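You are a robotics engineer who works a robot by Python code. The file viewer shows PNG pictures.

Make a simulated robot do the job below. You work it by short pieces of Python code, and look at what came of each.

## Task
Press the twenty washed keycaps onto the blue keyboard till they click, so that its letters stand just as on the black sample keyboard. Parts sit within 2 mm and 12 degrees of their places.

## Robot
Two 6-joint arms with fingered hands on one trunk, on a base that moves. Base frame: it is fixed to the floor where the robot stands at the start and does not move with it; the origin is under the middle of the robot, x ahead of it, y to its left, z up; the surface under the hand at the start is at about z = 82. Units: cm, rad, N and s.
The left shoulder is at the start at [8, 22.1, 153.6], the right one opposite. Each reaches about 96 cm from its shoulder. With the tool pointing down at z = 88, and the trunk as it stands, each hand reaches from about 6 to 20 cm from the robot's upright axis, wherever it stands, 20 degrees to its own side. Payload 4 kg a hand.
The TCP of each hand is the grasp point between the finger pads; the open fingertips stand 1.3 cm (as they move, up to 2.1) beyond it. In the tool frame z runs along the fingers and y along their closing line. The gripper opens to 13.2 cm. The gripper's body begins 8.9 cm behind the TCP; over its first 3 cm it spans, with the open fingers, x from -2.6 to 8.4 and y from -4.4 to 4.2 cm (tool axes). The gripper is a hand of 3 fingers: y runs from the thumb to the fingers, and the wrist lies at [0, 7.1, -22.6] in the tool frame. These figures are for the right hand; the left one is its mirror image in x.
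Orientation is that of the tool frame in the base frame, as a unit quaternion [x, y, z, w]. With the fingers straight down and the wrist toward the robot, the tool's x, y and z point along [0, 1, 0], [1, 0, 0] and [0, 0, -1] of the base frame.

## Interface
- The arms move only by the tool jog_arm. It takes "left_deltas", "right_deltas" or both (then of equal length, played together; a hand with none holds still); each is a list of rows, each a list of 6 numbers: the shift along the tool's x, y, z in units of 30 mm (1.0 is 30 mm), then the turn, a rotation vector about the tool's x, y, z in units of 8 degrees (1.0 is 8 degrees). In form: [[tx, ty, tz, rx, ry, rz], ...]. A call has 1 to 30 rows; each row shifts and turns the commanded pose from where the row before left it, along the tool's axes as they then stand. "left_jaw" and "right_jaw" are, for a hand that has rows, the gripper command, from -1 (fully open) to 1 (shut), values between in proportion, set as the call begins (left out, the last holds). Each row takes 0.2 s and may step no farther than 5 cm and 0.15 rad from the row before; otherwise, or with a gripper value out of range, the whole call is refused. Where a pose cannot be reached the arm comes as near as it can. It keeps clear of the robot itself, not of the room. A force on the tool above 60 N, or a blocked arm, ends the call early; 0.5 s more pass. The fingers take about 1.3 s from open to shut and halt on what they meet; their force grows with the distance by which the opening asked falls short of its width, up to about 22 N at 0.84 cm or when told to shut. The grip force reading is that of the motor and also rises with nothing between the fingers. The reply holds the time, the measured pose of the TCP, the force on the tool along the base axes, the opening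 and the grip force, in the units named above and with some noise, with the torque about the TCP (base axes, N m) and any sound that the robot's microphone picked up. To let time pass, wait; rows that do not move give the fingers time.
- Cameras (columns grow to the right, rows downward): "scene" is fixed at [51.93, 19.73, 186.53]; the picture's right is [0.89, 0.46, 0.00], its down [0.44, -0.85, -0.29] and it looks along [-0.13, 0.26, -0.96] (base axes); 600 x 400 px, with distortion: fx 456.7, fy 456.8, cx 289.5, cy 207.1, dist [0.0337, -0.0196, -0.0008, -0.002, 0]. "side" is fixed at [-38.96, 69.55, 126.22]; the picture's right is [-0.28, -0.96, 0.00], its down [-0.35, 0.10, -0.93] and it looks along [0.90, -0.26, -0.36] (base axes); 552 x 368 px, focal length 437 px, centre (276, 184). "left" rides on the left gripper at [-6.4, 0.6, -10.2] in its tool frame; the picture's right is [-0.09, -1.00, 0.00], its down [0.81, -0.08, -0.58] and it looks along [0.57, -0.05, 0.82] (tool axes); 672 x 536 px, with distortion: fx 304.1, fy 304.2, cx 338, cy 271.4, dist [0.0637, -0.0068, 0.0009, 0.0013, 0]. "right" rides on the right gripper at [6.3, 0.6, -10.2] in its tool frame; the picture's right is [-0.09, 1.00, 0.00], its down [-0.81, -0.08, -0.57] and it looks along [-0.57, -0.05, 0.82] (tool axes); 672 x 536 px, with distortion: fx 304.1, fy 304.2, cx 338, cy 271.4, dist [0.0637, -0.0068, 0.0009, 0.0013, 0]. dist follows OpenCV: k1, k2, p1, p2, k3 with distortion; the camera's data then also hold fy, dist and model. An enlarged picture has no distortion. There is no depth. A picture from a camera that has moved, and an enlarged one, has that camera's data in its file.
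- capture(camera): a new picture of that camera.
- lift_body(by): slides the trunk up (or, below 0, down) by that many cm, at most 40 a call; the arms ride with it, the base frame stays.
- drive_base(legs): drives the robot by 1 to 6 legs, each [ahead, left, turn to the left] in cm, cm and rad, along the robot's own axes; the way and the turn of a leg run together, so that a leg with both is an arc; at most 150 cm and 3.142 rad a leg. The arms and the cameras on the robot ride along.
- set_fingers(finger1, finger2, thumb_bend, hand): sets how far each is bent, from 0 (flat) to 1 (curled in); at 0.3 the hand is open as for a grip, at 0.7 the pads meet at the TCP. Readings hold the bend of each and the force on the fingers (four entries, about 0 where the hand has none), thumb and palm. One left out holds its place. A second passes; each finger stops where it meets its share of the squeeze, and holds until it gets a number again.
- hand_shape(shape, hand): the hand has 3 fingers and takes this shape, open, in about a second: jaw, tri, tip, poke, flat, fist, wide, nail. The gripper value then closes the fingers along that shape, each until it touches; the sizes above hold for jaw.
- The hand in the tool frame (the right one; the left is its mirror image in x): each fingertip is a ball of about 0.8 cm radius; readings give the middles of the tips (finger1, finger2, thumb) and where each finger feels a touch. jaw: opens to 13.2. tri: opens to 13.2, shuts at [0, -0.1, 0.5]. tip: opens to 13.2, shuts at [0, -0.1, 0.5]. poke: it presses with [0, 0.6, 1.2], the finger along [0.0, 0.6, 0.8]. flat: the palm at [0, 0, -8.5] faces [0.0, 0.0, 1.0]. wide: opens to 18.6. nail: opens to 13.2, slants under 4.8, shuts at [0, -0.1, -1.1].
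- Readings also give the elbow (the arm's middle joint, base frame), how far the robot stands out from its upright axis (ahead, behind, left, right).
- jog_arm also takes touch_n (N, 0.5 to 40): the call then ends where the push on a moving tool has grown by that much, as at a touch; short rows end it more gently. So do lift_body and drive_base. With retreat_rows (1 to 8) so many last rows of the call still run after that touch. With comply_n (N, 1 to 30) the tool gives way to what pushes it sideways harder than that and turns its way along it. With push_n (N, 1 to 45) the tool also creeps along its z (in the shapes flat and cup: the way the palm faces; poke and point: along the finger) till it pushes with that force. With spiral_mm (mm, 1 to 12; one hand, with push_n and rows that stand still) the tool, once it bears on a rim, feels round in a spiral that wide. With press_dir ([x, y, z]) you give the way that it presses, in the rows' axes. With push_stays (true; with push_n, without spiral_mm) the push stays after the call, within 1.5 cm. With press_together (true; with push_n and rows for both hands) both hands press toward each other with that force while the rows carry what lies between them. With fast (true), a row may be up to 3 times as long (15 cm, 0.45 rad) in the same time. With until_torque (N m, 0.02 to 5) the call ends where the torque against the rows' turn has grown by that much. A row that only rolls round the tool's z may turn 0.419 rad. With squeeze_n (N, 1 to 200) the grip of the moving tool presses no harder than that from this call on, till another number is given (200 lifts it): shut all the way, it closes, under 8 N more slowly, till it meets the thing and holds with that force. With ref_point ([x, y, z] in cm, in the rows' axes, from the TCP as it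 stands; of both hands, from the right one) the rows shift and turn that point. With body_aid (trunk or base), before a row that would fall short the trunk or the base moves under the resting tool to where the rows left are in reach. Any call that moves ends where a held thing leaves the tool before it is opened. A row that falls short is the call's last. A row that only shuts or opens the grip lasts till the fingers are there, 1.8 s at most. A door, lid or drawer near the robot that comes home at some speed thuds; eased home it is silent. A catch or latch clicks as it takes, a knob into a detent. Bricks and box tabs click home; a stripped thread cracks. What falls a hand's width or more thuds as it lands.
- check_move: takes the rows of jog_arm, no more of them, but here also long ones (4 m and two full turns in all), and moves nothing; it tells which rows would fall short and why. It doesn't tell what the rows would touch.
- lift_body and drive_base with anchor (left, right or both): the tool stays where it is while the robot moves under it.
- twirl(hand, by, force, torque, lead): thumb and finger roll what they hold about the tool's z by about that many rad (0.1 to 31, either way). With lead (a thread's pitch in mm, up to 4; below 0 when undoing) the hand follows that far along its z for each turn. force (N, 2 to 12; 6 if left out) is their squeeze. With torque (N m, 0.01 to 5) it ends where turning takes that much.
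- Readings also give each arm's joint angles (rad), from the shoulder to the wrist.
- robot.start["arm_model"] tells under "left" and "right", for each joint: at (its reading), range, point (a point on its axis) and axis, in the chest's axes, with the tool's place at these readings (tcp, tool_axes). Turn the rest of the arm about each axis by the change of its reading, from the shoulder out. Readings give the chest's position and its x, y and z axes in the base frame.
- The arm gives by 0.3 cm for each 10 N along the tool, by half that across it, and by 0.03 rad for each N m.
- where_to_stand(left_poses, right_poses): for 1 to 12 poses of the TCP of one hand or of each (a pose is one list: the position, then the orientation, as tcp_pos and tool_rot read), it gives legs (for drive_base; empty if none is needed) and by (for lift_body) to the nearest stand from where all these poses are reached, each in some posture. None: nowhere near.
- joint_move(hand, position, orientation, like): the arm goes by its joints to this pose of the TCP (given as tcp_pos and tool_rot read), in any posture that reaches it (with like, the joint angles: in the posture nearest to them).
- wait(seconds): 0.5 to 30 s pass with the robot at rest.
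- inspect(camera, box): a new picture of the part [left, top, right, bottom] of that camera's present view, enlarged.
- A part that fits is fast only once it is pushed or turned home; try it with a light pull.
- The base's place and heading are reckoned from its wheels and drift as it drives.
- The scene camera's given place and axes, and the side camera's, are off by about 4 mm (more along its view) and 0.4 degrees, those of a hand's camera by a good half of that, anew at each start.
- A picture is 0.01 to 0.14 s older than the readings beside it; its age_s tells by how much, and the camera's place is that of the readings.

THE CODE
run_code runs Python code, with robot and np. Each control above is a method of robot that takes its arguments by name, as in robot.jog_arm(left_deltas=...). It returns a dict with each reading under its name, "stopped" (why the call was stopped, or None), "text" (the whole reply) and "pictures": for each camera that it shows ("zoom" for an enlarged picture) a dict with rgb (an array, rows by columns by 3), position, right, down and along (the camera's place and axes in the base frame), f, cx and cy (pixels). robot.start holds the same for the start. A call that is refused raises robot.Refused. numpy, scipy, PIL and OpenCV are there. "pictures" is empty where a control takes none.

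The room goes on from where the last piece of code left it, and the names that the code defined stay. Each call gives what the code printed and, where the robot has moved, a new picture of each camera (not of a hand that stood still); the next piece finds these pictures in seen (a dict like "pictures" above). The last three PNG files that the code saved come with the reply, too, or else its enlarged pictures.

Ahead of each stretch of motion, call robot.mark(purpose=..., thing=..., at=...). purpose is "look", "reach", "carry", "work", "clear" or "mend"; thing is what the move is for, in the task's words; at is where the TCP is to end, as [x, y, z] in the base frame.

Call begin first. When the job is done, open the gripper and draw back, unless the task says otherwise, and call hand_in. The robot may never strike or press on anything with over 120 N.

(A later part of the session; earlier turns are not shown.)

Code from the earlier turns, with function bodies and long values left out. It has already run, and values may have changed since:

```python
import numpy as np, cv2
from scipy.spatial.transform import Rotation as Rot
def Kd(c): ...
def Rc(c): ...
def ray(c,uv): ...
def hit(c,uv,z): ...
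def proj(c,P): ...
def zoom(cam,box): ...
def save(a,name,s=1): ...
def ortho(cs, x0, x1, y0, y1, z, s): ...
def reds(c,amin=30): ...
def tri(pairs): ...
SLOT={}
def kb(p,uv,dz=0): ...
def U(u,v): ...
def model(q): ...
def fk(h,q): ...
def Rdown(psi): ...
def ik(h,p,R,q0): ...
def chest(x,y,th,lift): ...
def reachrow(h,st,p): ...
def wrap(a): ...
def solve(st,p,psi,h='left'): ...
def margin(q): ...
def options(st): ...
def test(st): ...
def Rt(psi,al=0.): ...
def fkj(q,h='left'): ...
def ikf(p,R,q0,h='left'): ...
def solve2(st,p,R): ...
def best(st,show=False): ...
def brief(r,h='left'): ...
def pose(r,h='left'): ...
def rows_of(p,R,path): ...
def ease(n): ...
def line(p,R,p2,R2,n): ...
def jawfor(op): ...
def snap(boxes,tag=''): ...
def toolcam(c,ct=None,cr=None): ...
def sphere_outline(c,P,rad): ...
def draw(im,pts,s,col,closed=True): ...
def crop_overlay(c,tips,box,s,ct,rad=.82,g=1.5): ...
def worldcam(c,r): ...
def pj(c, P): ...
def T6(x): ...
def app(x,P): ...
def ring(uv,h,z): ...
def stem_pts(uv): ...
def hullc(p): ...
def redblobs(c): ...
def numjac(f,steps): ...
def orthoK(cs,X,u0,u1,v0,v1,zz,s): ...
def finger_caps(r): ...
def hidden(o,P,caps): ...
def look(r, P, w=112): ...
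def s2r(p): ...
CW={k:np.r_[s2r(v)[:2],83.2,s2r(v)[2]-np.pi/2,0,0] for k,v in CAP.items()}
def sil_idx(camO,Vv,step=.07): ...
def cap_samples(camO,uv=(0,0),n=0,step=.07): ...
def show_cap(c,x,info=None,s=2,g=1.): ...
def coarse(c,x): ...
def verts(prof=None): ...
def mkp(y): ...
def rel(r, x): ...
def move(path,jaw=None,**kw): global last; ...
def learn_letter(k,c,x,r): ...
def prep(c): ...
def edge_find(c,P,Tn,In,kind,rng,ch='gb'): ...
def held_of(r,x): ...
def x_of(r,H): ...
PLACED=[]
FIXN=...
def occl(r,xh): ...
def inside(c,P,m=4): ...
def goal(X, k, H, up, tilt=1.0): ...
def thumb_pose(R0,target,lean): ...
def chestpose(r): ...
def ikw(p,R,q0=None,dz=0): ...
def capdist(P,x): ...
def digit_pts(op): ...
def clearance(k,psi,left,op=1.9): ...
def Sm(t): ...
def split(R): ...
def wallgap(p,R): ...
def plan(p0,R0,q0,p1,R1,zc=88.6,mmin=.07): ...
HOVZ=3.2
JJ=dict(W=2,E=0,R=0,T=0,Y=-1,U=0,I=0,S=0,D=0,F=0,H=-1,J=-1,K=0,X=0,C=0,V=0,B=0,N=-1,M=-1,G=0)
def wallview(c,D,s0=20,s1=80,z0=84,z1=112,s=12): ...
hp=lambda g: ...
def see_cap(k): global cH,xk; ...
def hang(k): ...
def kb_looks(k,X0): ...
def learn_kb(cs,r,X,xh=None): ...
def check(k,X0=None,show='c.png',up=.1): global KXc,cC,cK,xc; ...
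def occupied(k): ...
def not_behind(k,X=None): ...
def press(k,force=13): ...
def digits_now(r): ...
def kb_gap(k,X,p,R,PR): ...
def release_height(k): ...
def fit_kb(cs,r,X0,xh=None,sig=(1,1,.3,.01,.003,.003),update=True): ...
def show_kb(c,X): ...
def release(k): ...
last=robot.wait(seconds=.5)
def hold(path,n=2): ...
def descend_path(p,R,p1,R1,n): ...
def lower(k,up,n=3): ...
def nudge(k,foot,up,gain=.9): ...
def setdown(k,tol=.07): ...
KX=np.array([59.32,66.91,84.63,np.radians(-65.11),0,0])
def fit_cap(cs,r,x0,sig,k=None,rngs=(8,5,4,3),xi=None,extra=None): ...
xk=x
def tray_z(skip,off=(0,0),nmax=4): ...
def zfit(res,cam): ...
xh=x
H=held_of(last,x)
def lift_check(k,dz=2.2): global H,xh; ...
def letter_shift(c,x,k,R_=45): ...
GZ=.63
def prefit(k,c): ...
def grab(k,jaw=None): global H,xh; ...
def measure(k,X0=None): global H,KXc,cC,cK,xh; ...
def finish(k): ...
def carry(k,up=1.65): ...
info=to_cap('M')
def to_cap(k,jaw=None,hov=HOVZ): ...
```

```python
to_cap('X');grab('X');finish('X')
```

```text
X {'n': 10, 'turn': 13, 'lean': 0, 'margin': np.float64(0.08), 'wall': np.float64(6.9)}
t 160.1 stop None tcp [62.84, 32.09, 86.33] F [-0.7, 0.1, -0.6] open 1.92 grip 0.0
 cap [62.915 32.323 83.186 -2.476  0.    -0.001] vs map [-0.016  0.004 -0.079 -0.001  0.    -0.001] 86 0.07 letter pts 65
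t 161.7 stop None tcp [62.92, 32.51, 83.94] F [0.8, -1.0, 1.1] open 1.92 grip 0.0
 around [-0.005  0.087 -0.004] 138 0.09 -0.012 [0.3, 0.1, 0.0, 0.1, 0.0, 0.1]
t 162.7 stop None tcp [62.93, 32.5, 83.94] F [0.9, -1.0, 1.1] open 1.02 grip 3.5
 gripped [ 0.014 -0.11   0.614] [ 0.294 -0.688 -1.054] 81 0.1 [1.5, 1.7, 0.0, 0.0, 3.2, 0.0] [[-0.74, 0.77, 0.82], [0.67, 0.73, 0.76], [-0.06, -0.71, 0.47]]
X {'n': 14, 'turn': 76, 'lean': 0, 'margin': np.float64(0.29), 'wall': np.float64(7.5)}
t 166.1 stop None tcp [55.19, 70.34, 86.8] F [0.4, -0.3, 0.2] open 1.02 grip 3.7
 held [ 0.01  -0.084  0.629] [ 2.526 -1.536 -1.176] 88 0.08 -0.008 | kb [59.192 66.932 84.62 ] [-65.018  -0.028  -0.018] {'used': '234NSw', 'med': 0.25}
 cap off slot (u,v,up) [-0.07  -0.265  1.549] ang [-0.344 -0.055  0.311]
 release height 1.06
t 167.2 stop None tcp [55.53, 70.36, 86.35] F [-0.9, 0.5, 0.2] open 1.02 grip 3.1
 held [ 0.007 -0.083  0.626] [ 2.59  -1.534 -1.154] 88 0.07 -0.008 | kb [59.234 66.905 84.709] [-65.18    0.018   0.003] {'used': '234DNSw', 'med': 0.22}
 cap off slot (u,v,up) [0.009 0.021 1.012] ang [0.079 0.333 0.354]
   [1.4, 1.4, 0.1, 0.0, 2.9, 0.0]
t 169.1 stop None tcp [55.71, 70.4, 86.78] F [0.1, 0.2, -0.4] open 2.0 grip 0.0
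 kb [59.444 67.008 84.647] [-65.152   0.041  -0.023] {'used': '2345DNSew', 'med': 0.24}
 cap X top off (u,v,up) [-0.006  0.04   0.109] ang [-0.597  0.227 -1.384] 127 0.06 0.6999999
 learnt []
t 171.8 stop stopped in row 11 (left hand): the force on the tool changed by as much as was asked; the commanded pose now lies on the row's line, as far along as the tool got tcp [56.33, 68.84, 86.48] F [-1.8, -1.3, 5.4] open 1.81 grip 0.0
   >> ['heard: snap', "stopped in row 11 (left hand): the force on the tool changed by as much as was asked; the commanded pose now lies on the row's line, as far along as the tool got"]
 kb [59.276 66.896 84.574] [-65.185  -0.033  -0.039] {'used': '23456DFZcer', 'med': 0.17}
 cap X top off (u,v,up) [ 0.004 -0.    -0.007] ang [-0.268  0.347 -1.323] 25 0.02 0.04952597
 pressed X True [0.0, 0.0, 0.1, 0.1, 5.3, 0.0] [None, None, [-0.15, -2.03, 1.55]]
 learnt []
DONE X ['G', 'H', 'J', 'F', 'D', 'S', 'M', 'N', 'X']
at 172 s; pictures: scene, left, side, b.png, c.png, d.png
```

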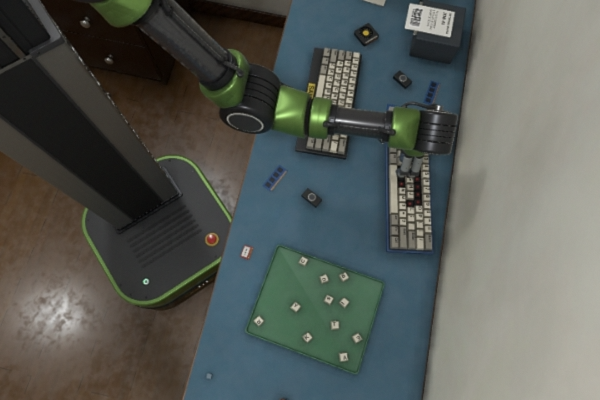

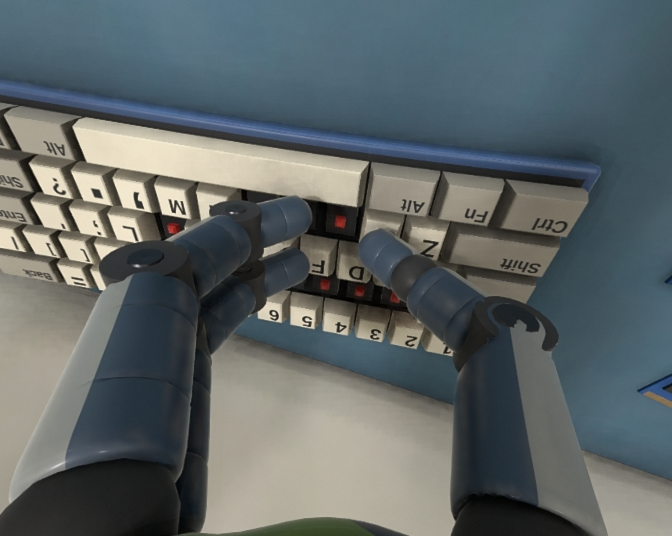

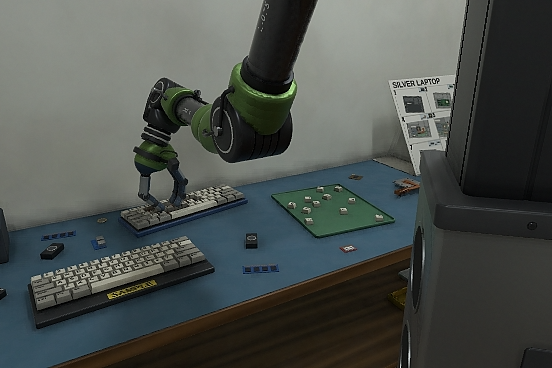

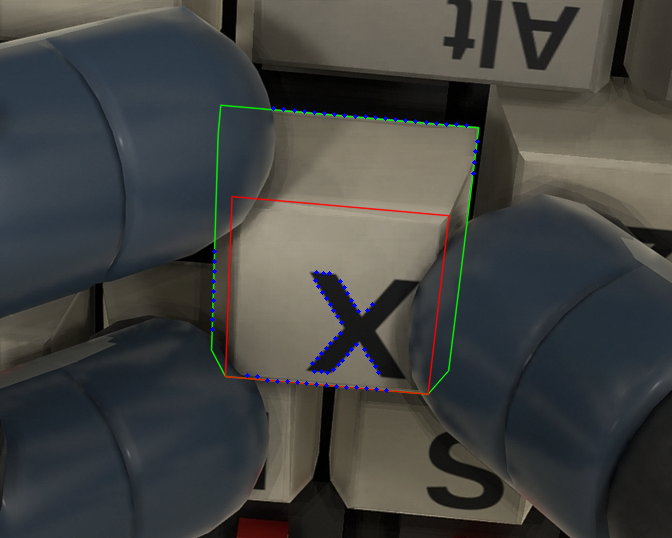

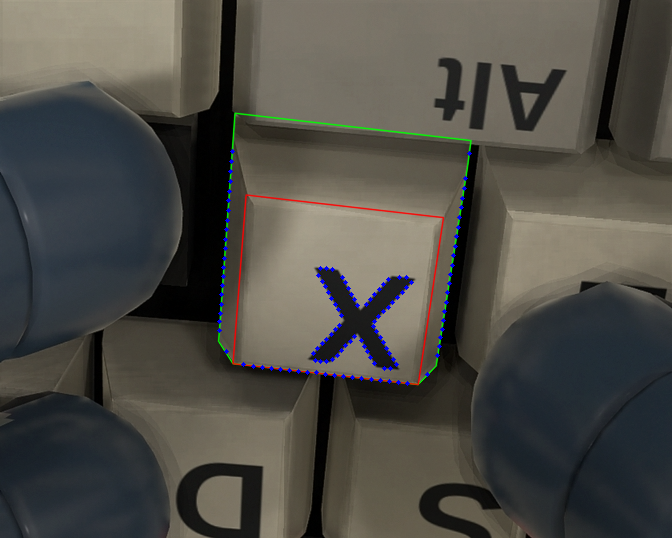

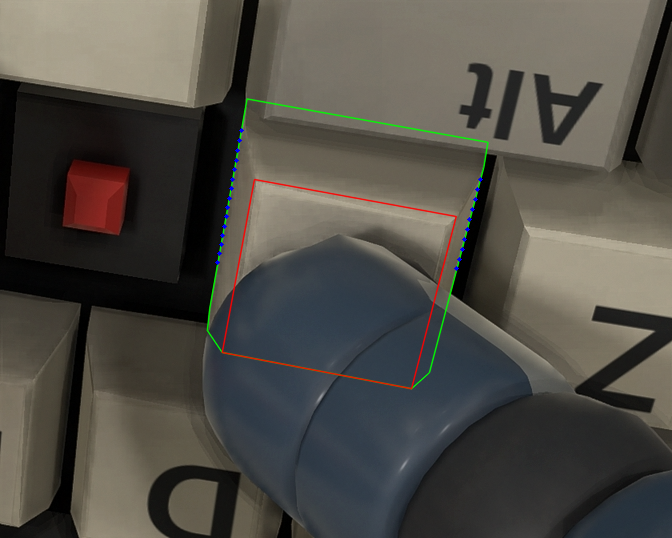

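```python
FIXN['lalt']=U(3.0,-4);FIXN['ralt']=U(10.5,-4);print(learn_kb(cK,last,KXc))
to_cap('K');grab('K');finish('K')
```

```text
['lalt']
K {'n': 21, 'turn': 132, 'lean': 32, 'margin': np.float64(0.08), 'wall': np.float64(7.1)}
t 177.0 stop None tcp [54.12, 23.43, 86.91] F [-0.5, -0.4, 0.1] open 1.92 grip 0.1
 cap [53.988 23.57  83.368  1.18  -0.001 -0.001] vs map [-0.354  0.009  0.103  0.013 -0.001 -0.001] 86 0.07 letter pts 70
t 178.7 stop None tcp [54.23, 23.7, 84.02] F [-0.2, 0.2, 0.4] open 1.92 grip 0.0
 around [ 0.068 -0.096  0.037] 124 0.1 -0.012 [0.1, 0.0, 0.0, 0.0, 0.0, 0.1]
t 179.4 stop None tcp [54.25, 23.57, 83.9] F [0.2, 0.3, 0.2] open 1.89 grip 0.0
 around [-0.022 -0.001 -0.027]
t 180.7 stop None tcp [54.22, 23.55, 83.92] F [-0.4, -0.7, 1.7] open 0.85 grip 3.9
 gripped [ 0.065 -0.119  0.599] [ 1.432 -0.439  2.186] 71 0.08 [2.3, 2.0, 0.0, 0.0, 4.7, 0.1] [[-0.82, 0.77, 0.82], [0.86, 0.79, 0.73], [0.03, -0.77, 0.51]]
K {'n': 22, 'turn': -130, 'lean': 30, 'margin': np.float64(0.1), 'wall': np.float64(3.5)}
t 185.8 stop None tcp [61.53, 61.69, 86.77] F [1.0, 1.0, -0.2] open 0.75 grip 3.5
 held [ 0.002 -0.013  0.68 ] [ 6.364 -2.226  5.13 ] 71 0.1 0.006 | kb [59.347 66.962 84.657] [-65.086  -0.242   0.134] {'used': ',.8?FGHMNbv', 'med': 0.63}
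 cap off slot (u,v,up) [-0.017 -0.242  1.411] ang [-1.388  2.875 -2.881]
 release height 1.1
t 187.0 stop None tcp [61.74, 61.96, 86.55] F [-0.5, 1.1, -0.2] open 0.69 grip 3.5
 held [ 0.019 -0.063  0.705] [ 5.178 -2.074  6.025] 81 0.1 0.001 | kb [59.361 67.083 84.693] [-65.117  -0.293   0.141] {'used': ',.78?GHMNbv', 'med': 0.58}
 cap off slot (u,v,up) [-0.03   0.056  1.122] ang [ 0.303 -1.133 -0.734]
   [2.9, 1.3, 0.0, 0.0, 3.6, 0.0]
t 189.0 stop None tcp [61.65, 62.0, 86.68] F [0.2, -0.6, 0.1] open 2.01 grip 0.0
 kb [59.278 67.05  84.523] [-65.18   -0.218   0.244] {'used': ',.78?FGHMNObv', 'med': 0.5}
 cap K top off (u,v,up) [0.04  0.019 0.078] ang [-0.493  0.648 -2.554] 132 0.05 0.69818866
 learnt ['9', 'ralt']
t 192.0 stop stopped in row 11 (left hand): the force on the tool changed by as much as was asked; the commanded pose now lies on the row's line, as far along as the tool got tcp [62.52, 60.2, 86.53] F [-0.9, -0.7, 5.9] open 1.85 grip 0.1
   >> ['heard: snap', "stopped in row 11 (left hand): the force on the tool changed by as much as was asked; the commanded pose now lies on the row's line, as far along as the tool got"]
 kb [59.265 67.049 84.595] [-65.173  -0.318   0.151] {'used': ',.089?FGHJLMNOPbralt', 'med': 0.39}
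 cap K top off (u,v,up) [ 0.028 -0.003 -0.02 ] ang [-0.244  0.472 -2.314] 28 0.03 0.067171454
 pressed K True [0.0, 0.0, 0.1, 0.0, 5.4, 0.0] [None, None, [0.08, -2.15, 1.52]]
 learnt []
DONE K ['G', 'H', 'J', 'F', 'D', 'S', 'M', 'N', 'X', 'K']
at 192 s; pictures: scene, left, side, b.png, c.png, d.png
```

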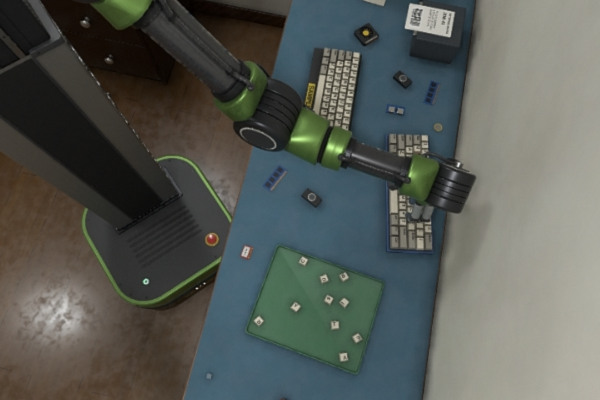

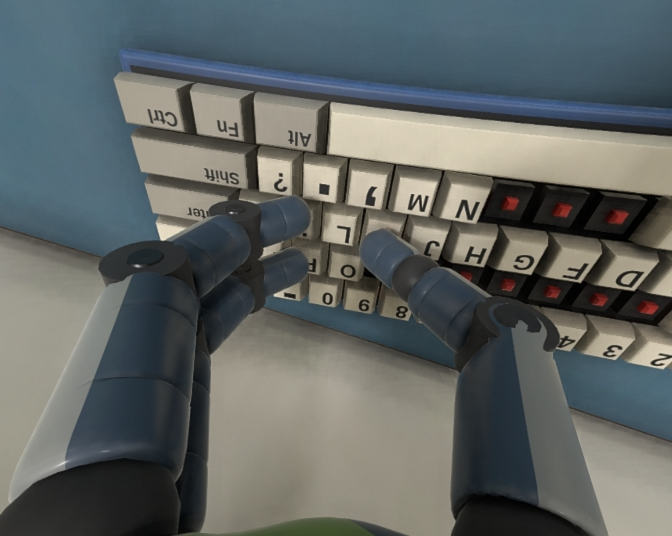

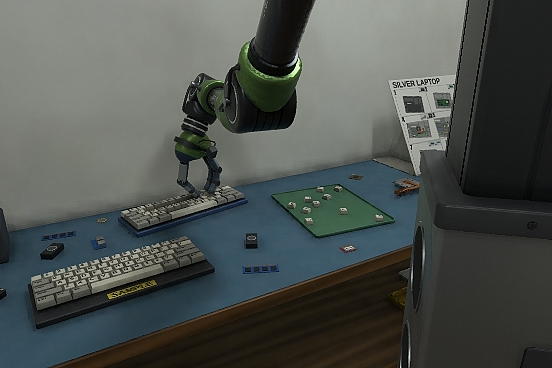

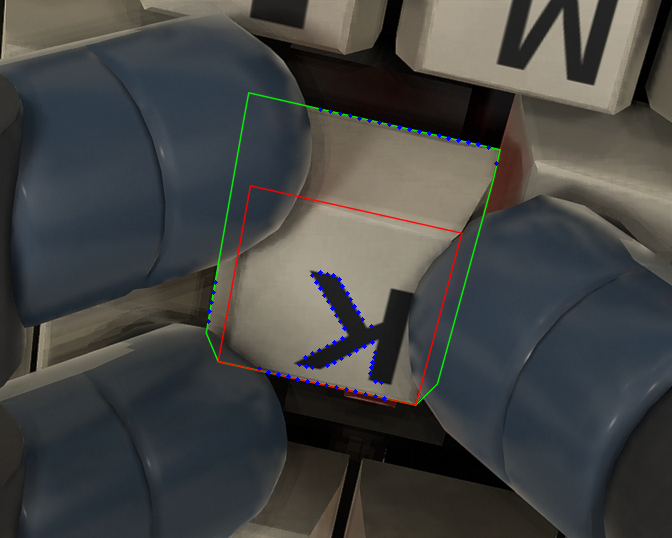

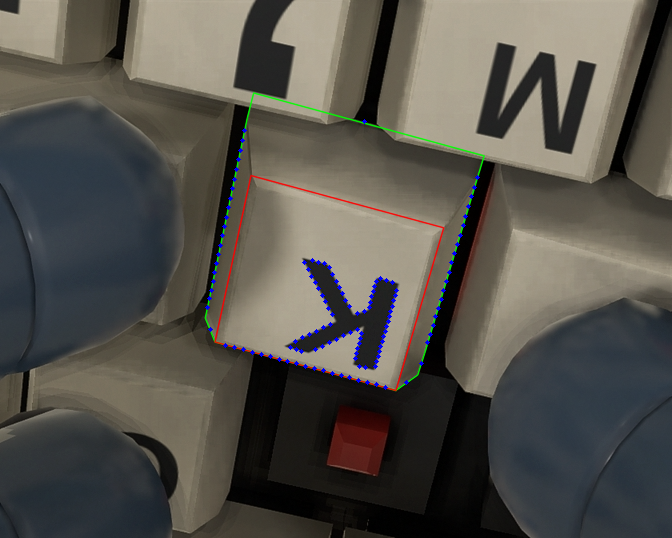

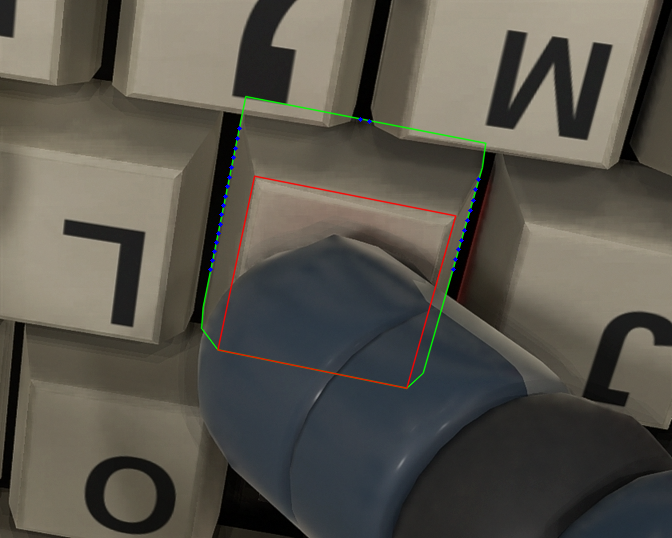

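```python
GRIP=np.array([.06,-.04,.60]);SQZ=3.0
def fit_held(c,x0,k,sig,extra=None):
    x,info=fit_cap([c],last,x0,sig,k,rngs=(10,7,5,4,3),extra=extra)
    if info['ls']>.35 and info['inl']>60 and info['med']<.2: return x,info
    R=pose(last)[1];best=(info['inl'],x,info)
    for dy in (-.1,-.04,.04,.1):
        for yaw in (0,-.08):
            xi=np.array(x0,float);xi[:3]+=R[:,1]*dy;xi[3]+=yaw
            x,info=fit_cap([c],last,x0,sig,k,rngs=(8,6,4,3),xi=xi,extra=extra)
            if info['inl']>best[0]: best=(info['inl'],x,info)
    return best[1:]
def measure(k,X0=None):
    global H,KXc,xh,cC,cK
    X0=KX if X0 is None else X0
    x0=x_of(last,H);cC=look(last,x0[:3]-[0,0,.4]);xh,info=fit_held(cC,x0,k,[1,1,.06,.1,.05,.05],not_behind(k,X0));H=held_of(last,xh)
    cK=kb_looks(k,X0)
    KXc,ik_=fit_kb(cK,last,X0,xh)
    t,Rk=T6(KXc);foot=Rk.T@(app(xh,[0,0,-.8])[0]-t)-[*SLOT[k],-.8]
    ang=np.degrees(Rot.from_matrix(Rk.T@T6(xh)[1]).as_rotvec())
    print(' held',H[0],hang(k),info['n'],round(info['med'],2),info['ch'],'| kb',KXc[:3],np.degrees(KXc[3:]),ik_)
    print(' cap off slot (u,v,up)',foot,'ang',ang)
    assert ik_['med']<1 and len(ik_['used'])>=4 and np.linalg.norm(KXc[:3]-KX[:3])<.6
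    return foot,ang,info
to_cap('I');save(show_cap(cH,xk,None,s=1,g=1.3),'c.png');grab('I')
```

```text
I {'n': 21, 'turn': 143, 'lean': 30, 'margin': np.float64(0.09), 'wall': np.float64(3.1)}
t 196.7 stop None tcp [58.11, 33.85, 86.35] F [0.4, 1.1, 0.7] open 1.99 grip 0.0
 cap [57.981 34.022 83.245  1.366 -0.    -0.001] vs map [-0.241  0.012 -0.02  -0.002 -0.    -0.001] 77 0.06 letter pts 38
t 198.2 stop None tcp [58.08, 33.99, 83.83] F [-0.1, 0.4, -0.3] open 1.99 grip 0.1
 around [-0.012 -0.042  0.029] 105 0.07 -0.007 [0.2, 0.0, 0.0, 0.0, 0.0, 0.0]
t 199.3 stop None tcp [58.07, 33.96, 83.8] F [-0.5, -0.1, 0.4] open 1.02 grip 3.4
 gripped [ 0.075 -0.113  0.62 ] [-0.447 -0.482  1.345] 48 0.06 [1.7, 1.2, 0.0, 0.0, 3.2, 0.0] [[-0.93, 0.75, 0.78], [0.77, 0.73, 0.81], [0.05, -0.66, 0.61]]
at 199 s; pictures: scene, left, side, c.png, a.png
```

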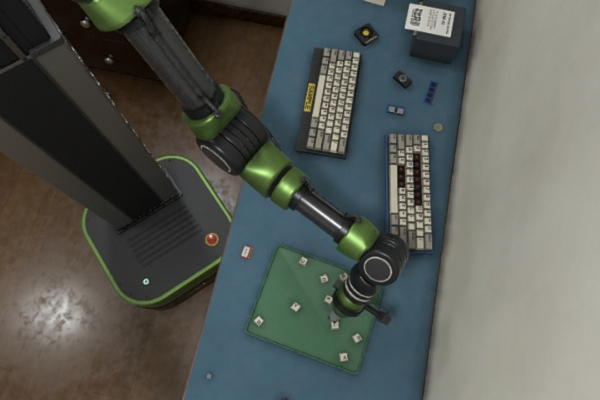

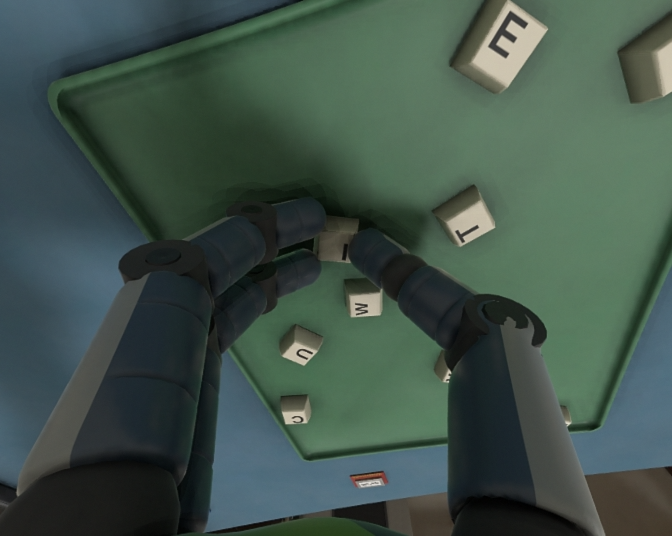

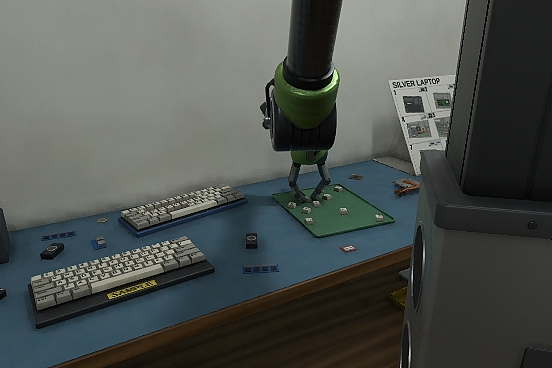

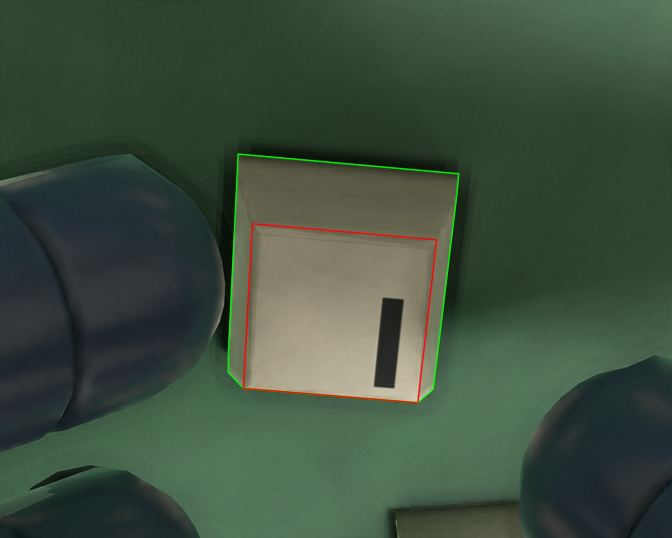

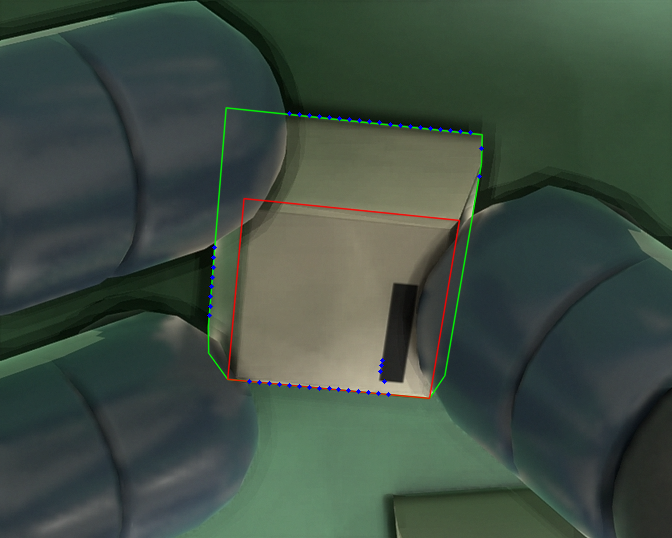

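```python
def finger_caps(r):
    p,R=pose(r);out=[]
    for i,t_ in enumerate(r['left_fingertips']):
        t_=np.array(t_);sg=1 if i<2 else -1
        a=t_+[0,sg*.04,0];b=t_+[0,sg*1.5,-2.1];c_=b+[0,sg*(.9 if i<2 else 1.9),-2.8]
        out+= [(p+R@a,p+R@b,.88 if i<2 else .86),(p+R@b,p+R@c_,1.3 if i<2 else 1.1),(p+R@c_,p+R@(c_+[0,-sg*1.,-4]),1.45)]
    return out
foot,ang,info=carry('I');print(info['n'],info['inl'],info['ls'])
```

```text
I {'n': 23, 'turn': -142, 'lean': 30, 'margin': np.float64(0.09), 'wall': np.float64(1.6)}
t 204.4 stop None tcp [63.05, 63.0, 87.08] F [0.8, 0.1, -1.1] open 0.93 grip 2.7
 held [ 0.052 -0.028  0.685] [4.06  1.035 0.69 ] 92 0.1 -0.005 | kb [59.267 66.962 84.602] [-65.296  -0.205   0.008] {'used': ',.58?FGHJKLMNbrtuvy', 'med': 0.71}
 cap off slot (u,v,up) [-0.093 -0.024  1.777] ang [2.308 2.354 1.265]
92 92 0.7000001
at 204 s; pictures: scene, left, side, b.png
```

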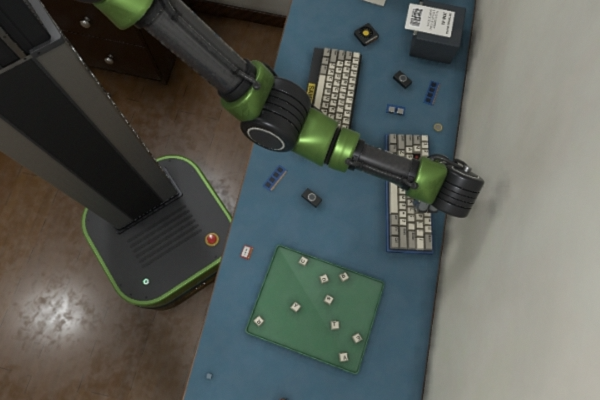

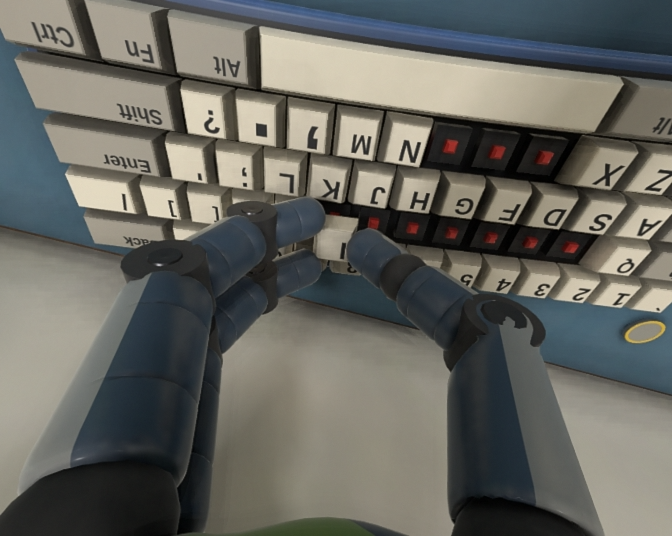

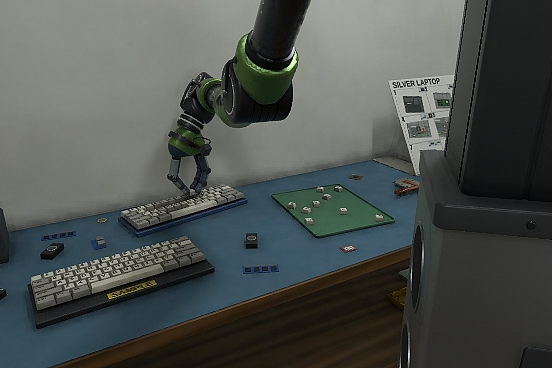

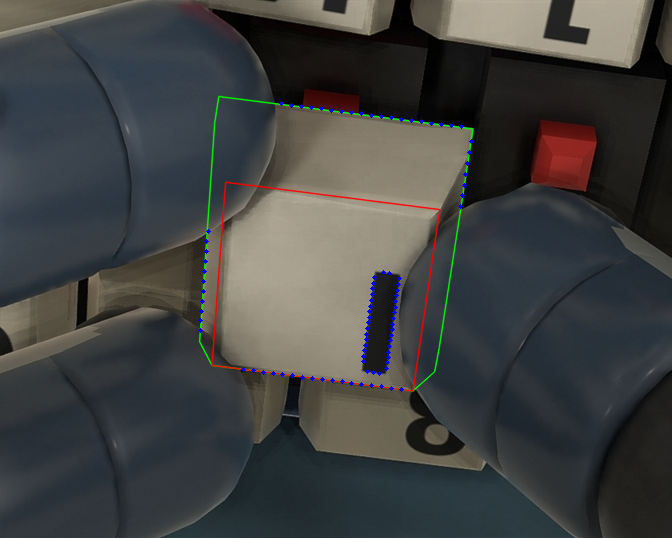

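```python
def goal_soft(k,up,dead=1.2):
    p,R=pose(last);_,R1=goal(KXc,k,H,up);w=Rot.from_matrix(R1@R.T).as_rotvec();db=np.radians([dead,dead,.7])
    w=np.sign(w)*np.maximum(np.abs(w)-db,0);R1=Rot.from_rotvec(w).as_matrix()@R
    foot=app(KXc,[*SLOT[k],0])[0]+[0,0,up-.8]
    return foot-R1@(H[0]+H[1]@[0,0,-.8]),R1
def release_height(k):
    PR=digits_now(last)
    for up in np.arange(.24,1.3,.02):
        if kb_gap(k,KXc,*goal_soft(k,up),PR)>.0: return up
    return 1.3
def lower(k,up,n=3):
    p,R=pose(last);p1,R1=goal_soft(k,up);assert wallgap(p1,R1)>.5
    move(hold(descend_path(p,R,p1,R1,n),2),touch_n=3)
    out=measure(k,KXc);print('  ',last['left_finger forces']);save(show_cap(cC,xh,out[2],s=1,g=1.1),'b.png');return out
def measure(k,X0=None):
    global H,KXc,xh,cC,cK
    X0=KX if X0 is None else X0
    x0=x_of(last,H);cC=look(last,x0[:3]-[0,0,.4]);xh,info=fit_held(cC,x0,k,[1,1,.06,.1,.05,.05],not_behind(k,X0));H=held_of(last,xh)
    cK=kb_looks(k,X0)
    KXc,ik_=fit_kb(cK,last,X0,xh)
    t,Rk=T6(KXc);foot=Rk.T@(app(xh,[0,0,-.8])[0]-t)-[*SLOT[k],-.8]
    ang=np.degrees(Rot.from_matrix(Rk.T@T6(xh)[1]).as_rotvec())
    print(' held',H[0],hang(k),info['n'],round(info['med'],2),info['ch'],'| kb',KXc[:3],np.degrees(KXc[3:]),ik_)
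    print(' cap off slot (u,v,up)',foot,'ang',ang)
    assert ik_['med']<1.5 and len(ik_['used'])>=4 and np.linalg.norm(KXc[:3]-KX[:3])<.6
    return foot,ang,info
def rest(k):
    assert setdown(k),'not centred'
    assert release(k),'not on its stem'
    assert press(k),'no snap'
    print('DONE',k,PLACED)
rest('I')
```

```text
release height 0.78
t 205.6 stop None tcp [63.33, 63.03, 86.26] F [0.3, -0.9, 1.5] open 0.93 grip 2.9
 held [ 0.054 -0.024  0.693] [4.23  1.259 0.592] 80 0.09 -0.005 | kb [59.418 67.007 84.683] [-65.115  -0.182   0.071] {'used': ',.589?FGHJKLMNbrtvy', 'med': 0.46}
 cap off slot (u,v,up) [0.017 0.056 0.866] ang [1.736 1.131 0.367]
   [1.6, 1.4, 0.1, 0.1, 2.3, 0.0]
t 207.7 stop None tcp [63.17, 62.93, 86.7] F [0.5, -0.1, 0.0] open 1.94 grip 0.1
 kb [59.307 66.922 84.627] [-65.282  -0.162   0.112] {'used': ',.89?FGHJKLMNObrtvy', 'med': 0.33}
 cap I top off (u,v,up) [ 0.045 -0.003  0.082] ang [-0.342  0.676 -0.534] 100 0.07 0.7000001
 learnt []
t 210.4 stop stopped in row 11 (left hand): the force on the tool changed by as much as was asked; the commanded pose now lies on the row's line, as far along as the tool got tcp [64.08, 61.32, 86.57] F [-1.3, -1.5, 5.2] open 1.76 grip 0.1
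   >> ['heard: snap', "stopped in row 11 (left hand): the force on the tool changed by as much as was asked; the commanded pose now lies on the row's line, as far along as the tool got"]
 kb [59.334 66.872 84.605] [-65.138  -0.196  -0.008] {'used': ',.059?GHJKLMNOPbrtuy', 'med': 0.5}
 cap I top off (u,v,up) [ 0.011 -0.004 -0.01 ] ang [-0.11   0.243 -0.205] 33 0.03 0.067383476
 pressed I True [0.0, 0.0, 0.0, 0.1, 5.0, 0.1] [None, None, [-0.18, -1.96, 1.52]]
 learnt []
DONE I ['G', 'H', 'J', 'F', 'D', 'S', 'M', 'N', 'X', 'K', 'I']
at 210 s; pictures: scene, left, side, b.png, c.png, d.png
```

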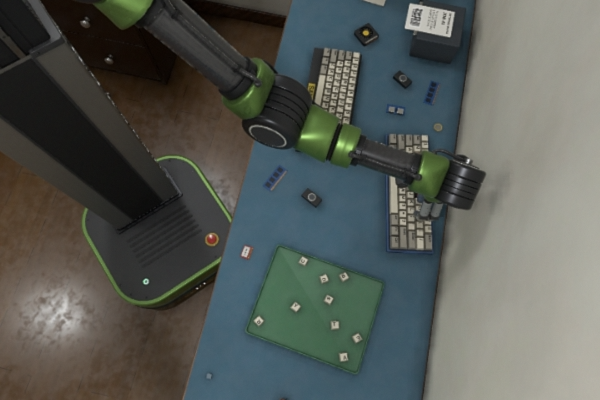

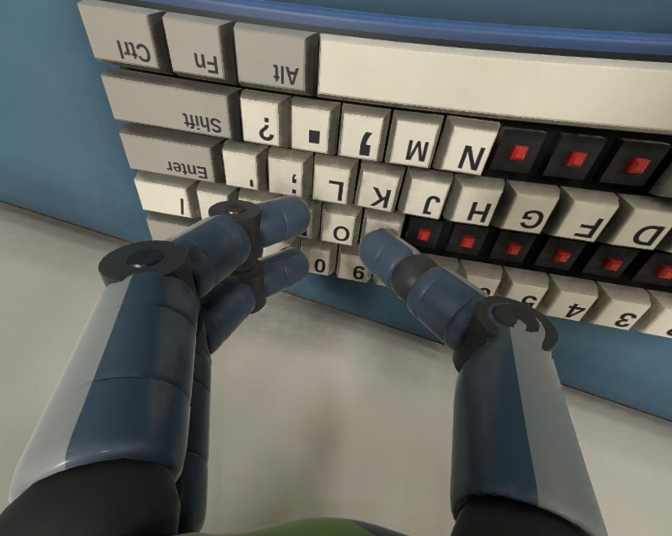

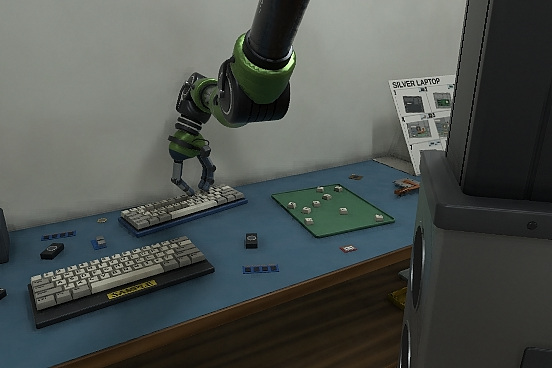

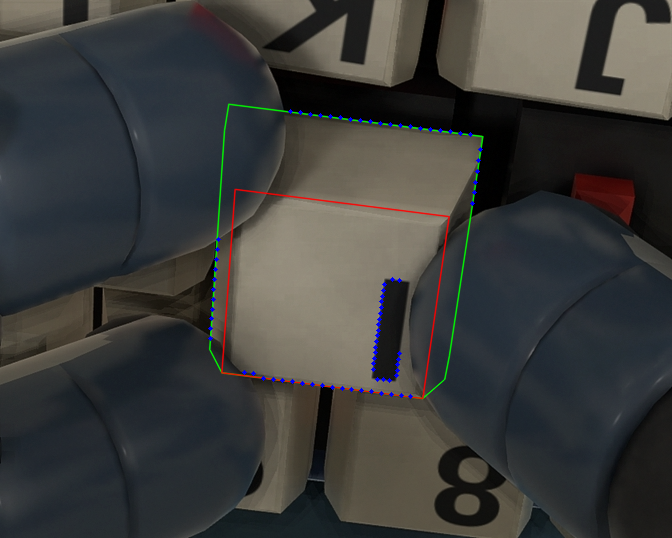

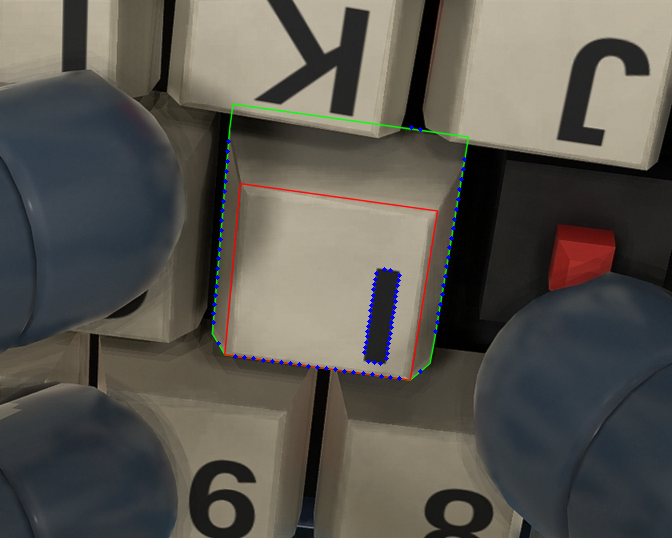

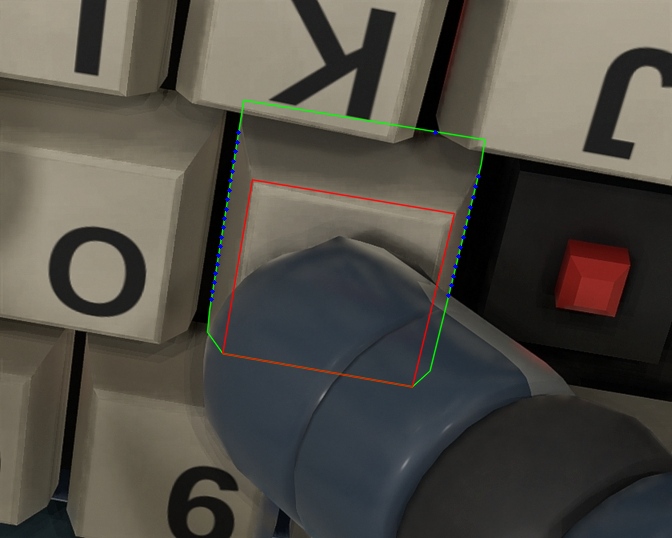

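```python
to_cap('U');rU=last
RIMV=[(look(last,CW[k][:3]+[0,.8,-.5],170),last,k) for k in 'BC']
save(np.hstack([c['rgb'] for c,_,_ in RIMV]),'e.png')
grab('U');finish('U')
save(np.hstack([c['rgb'] for c,_,_ in RIMV]),'e.png')
```

```text
U {'n': 28, 'turn': 205, 'lean': 30, 'margin': np.float64(0.1), 'wall': np.float64(1.5)}
t 216.6 stop None tcp [51.72, 36.59, 86.36] F [0.6, 0.7, 0.3] open 1.93 grip 0.0
 cap [51.751 36.602 83.201 -3.855  0.001 -0.001] vs map [-0.143 -0.018 -0.064 -0.013  0.001 -0.001] 86 0.1 letter pts 78
t 218.7 stop None tcp [51.8, 36.72, 83.9] F [-1.0, -0.6, 1.7] open 2.03 grip 0.0
 around [ 0.037 -0.042  0.04 ] 145 0.08 -0.015 [0.0, 0.1, 0.0, 0.0, 1.4, 0.1]
t 219.9 stop None tcp [51.69, 36.66, 83.94] F [1.4, -0.9, 2.7] open 0.81 grip 3.1
 gripped [ 0.094 -0.094  0.636] [ 0.505 -1.214 -4.837] 121 0.08 [1.3, 2.8, 0.0, 0.1, 5.5, 0.0] [[-0.69, 0.78, 0.85], [0.9, 0.69, 0.8], [-0.03, -0.91, 0.78]]
U {'n': 30, 'turn': -209, 'lean': 30, 'margin': np.float64(0.08), 'wall': np.float64(3.0)}
t 227.2 stop None tcp [62.62, 64.51, 86.72] F [-0.1, 0.0, -0.3] open 0.84 grip 2.9
 held [ 0.082 -0.002  0.711] [ 4.897 -1.239 -9.219] 114 0.14 -0.006 | kb [59.357 66.824 84.509] [-64.99    0.024   0.015] {'used': ',.45DFGHJKLMNbertvy', 'med': 0.25}
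 cap off slot (u,v,up) [0.154 0.184 1.505] ang [0.589 2.021 4.181]
 release height 0.82
t 228.3 stop None tcp [62.24, 64.79, 86.02] F [-0.3, 0.3, -1.1] open 0.84 grip 2.7
 held [ 0.085 -0.002  0.717] [ 4.907 -1.183 -9.28 ] 114 0.14 -0.007 | kb [59.294 66.988 84.496] [-65.12   -0.007   0.043] {'used': ',.4578?FGHJKLMNbrtv', 'med': 0.21}
 cap off slot (u,v,up) [-0.058 -0.056  0.81 ] ang [0.254 1.166 0.654]
   [0.8, 2.3, 0.1, 0.0, 2.7, 0.1]
t 230.2 stop None tcp [62.23, 64.69, 86.8] F [0.1, 0.6, 0.4] open 2.01 grip 0.0
 kb [59.29  66.873 84.602] [-65.126  -0.069   0.04 ] {'used': ',.478DFGHIJKLMNbertvy', 'med': 0.22}
 cap U top off (u,v,up) [0.01  0.015 0.094] ang [-0.397  1.002  6.731] 140 0.09 0.65464705
 learnt []
t 233.0 stop stopped in row 11 (left hand): the force on the tool changed by as much as was asked; the commanded pose now lies on the row's line, as far along as the tool got tcp [63.25, 63.19, 86.72] F [-1.4, -1.3, 6.5] open 1.84 grip 0.1
   >> ['heard: snap', "stopped in row 11 (left hand): the force on the tool changed by as much as was asked; the commanded pose now lies on the row's line, as far along as the tool got"]
 kb [59.28  67.056 84.78 ] [-65.061  -0.094   0.117] {'used': ',.89?FGHIJKLMNObrtvy', 'med': 0.23}
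 cap U top off (u,v,up) [-0.005  0.051  0.029] ang [-0.187 -0.203  6.419] 32 0.04 0.09717165
 pressed U True [0.0, 0.0, 0.1, 0.0, 5.4, 0.1] [None, None, [-0.22, -2.0, 1.38]]
 learnt []
DONE U ['G', 'H', 'J', 'F', 'D', 'S', 'M', 'N', 'X', 'K', 'I', 'U']
at 233 s; pictures: scene, left, side, c.png, d.png, e.png
```

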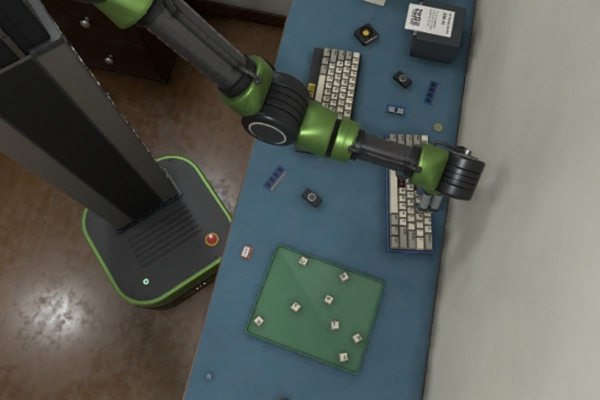

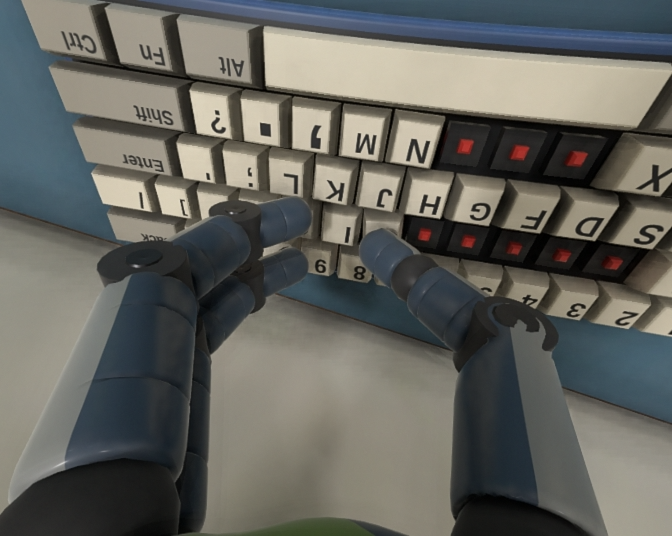

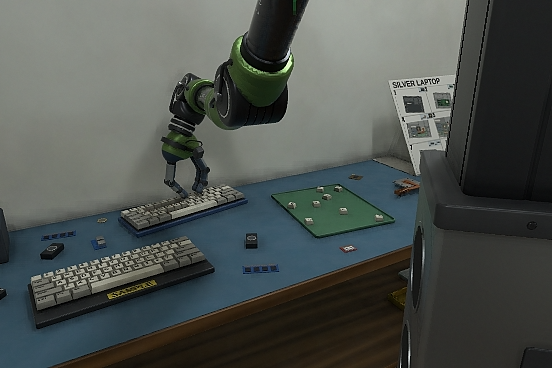

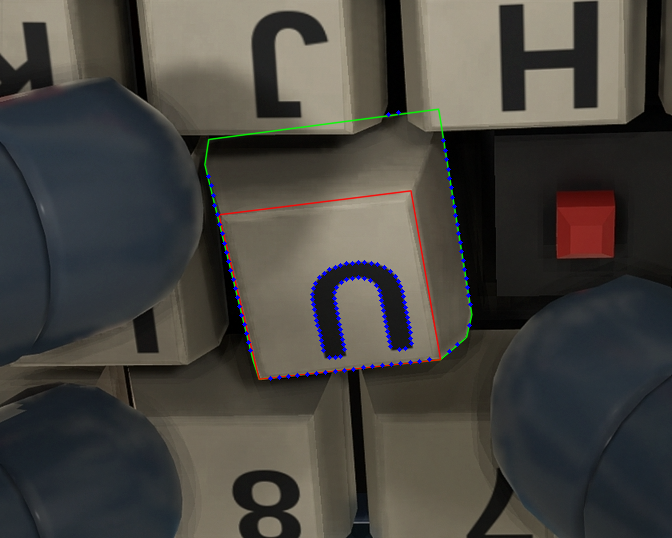

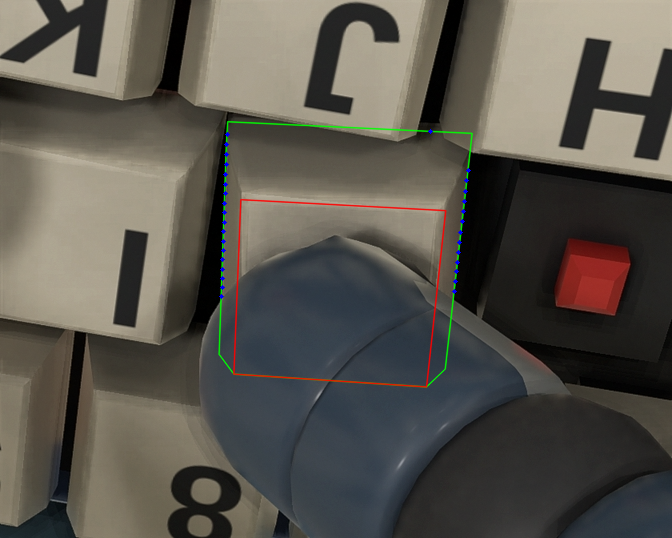

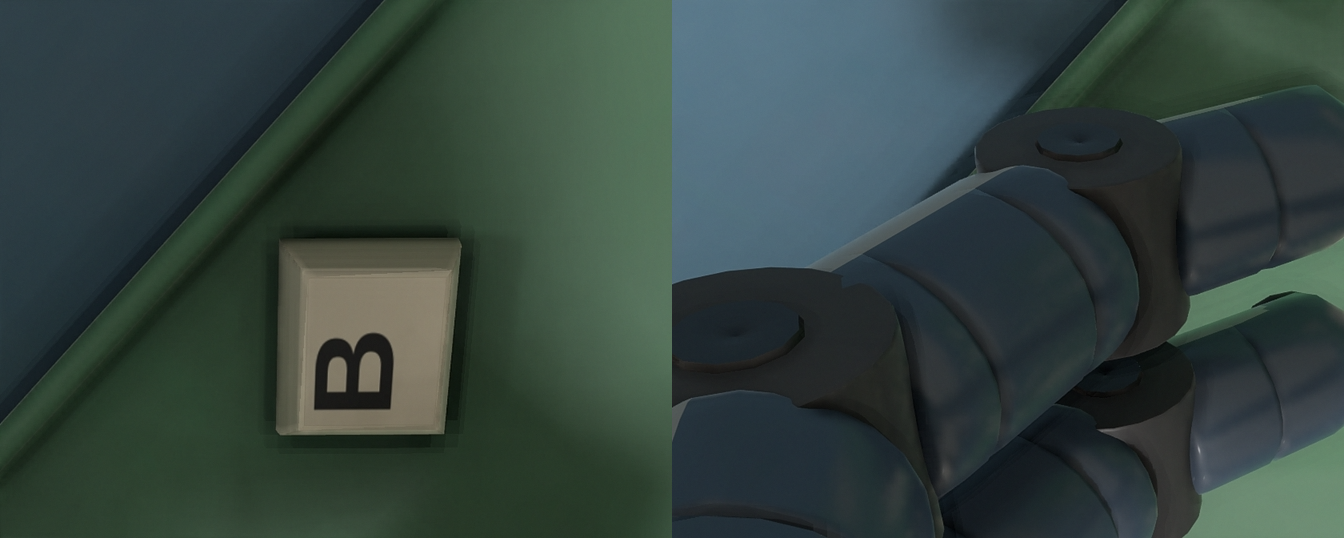

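```python
GRIP=np.array([.045,-.04,.61])
c=RIMV[0][0];x=coarse(c,CW['B']);xB,info=fit_cap([c],rU,CW['B'],[1,1,.15,.1,.004,.004],None,rngs=(6,5,4,3),xi=x);print(xB-CW['B'],info['med'])
for z_ in (82.6,82.9):
    o=hit(c,[(385,0),(0,428)],z_+xB[2]-83.265);i_=hit(c,[(440,0),(0,487)],z_+xB[2]-83.265)
    d=o[0]-o[1];n_=np.array([-d[1],d[0],0]);n_/=np.linalg.norm(n_);print(z_,n_,(o-xB[:3])@n_,(i_-xB[:3])@n_)
RN=n_;print('C to B along rim normal',(CW['C'][:3]-CW['B'][:3])@RN)
cs_=prep(dict(zoom('side',[268,185,338,241])));save(cs_['rgb'],'a.png',2)
offs=[]
for k in 'BCWT':
    x=coarse(cs_,CW[k]);print(k,pj(cs_,x[:3])-pj(cs_,CW[k][:3]));offs.append(pj(cs_,x[:3])-pj(cs_,CW[k][:3]))
```

```text
[-0.126  0.006 -0.002  0.006  0.     0.001] 0.07888462899054162
82.6 [-0.142  0.99   0.   ] [2.02 2.02] [1.683 1.623]
82.9 [-0.142  0.99   0.   ] [2.029 2.029] [1.699 1.641]
C to B along rim normal 0.2792636629661875
B [[20.013 12.046]]
C [[18.005 12.045]]
W [[19.005 12.044]]
T [[21.002 13.043]]
at 233 s; pictures: a.png
```

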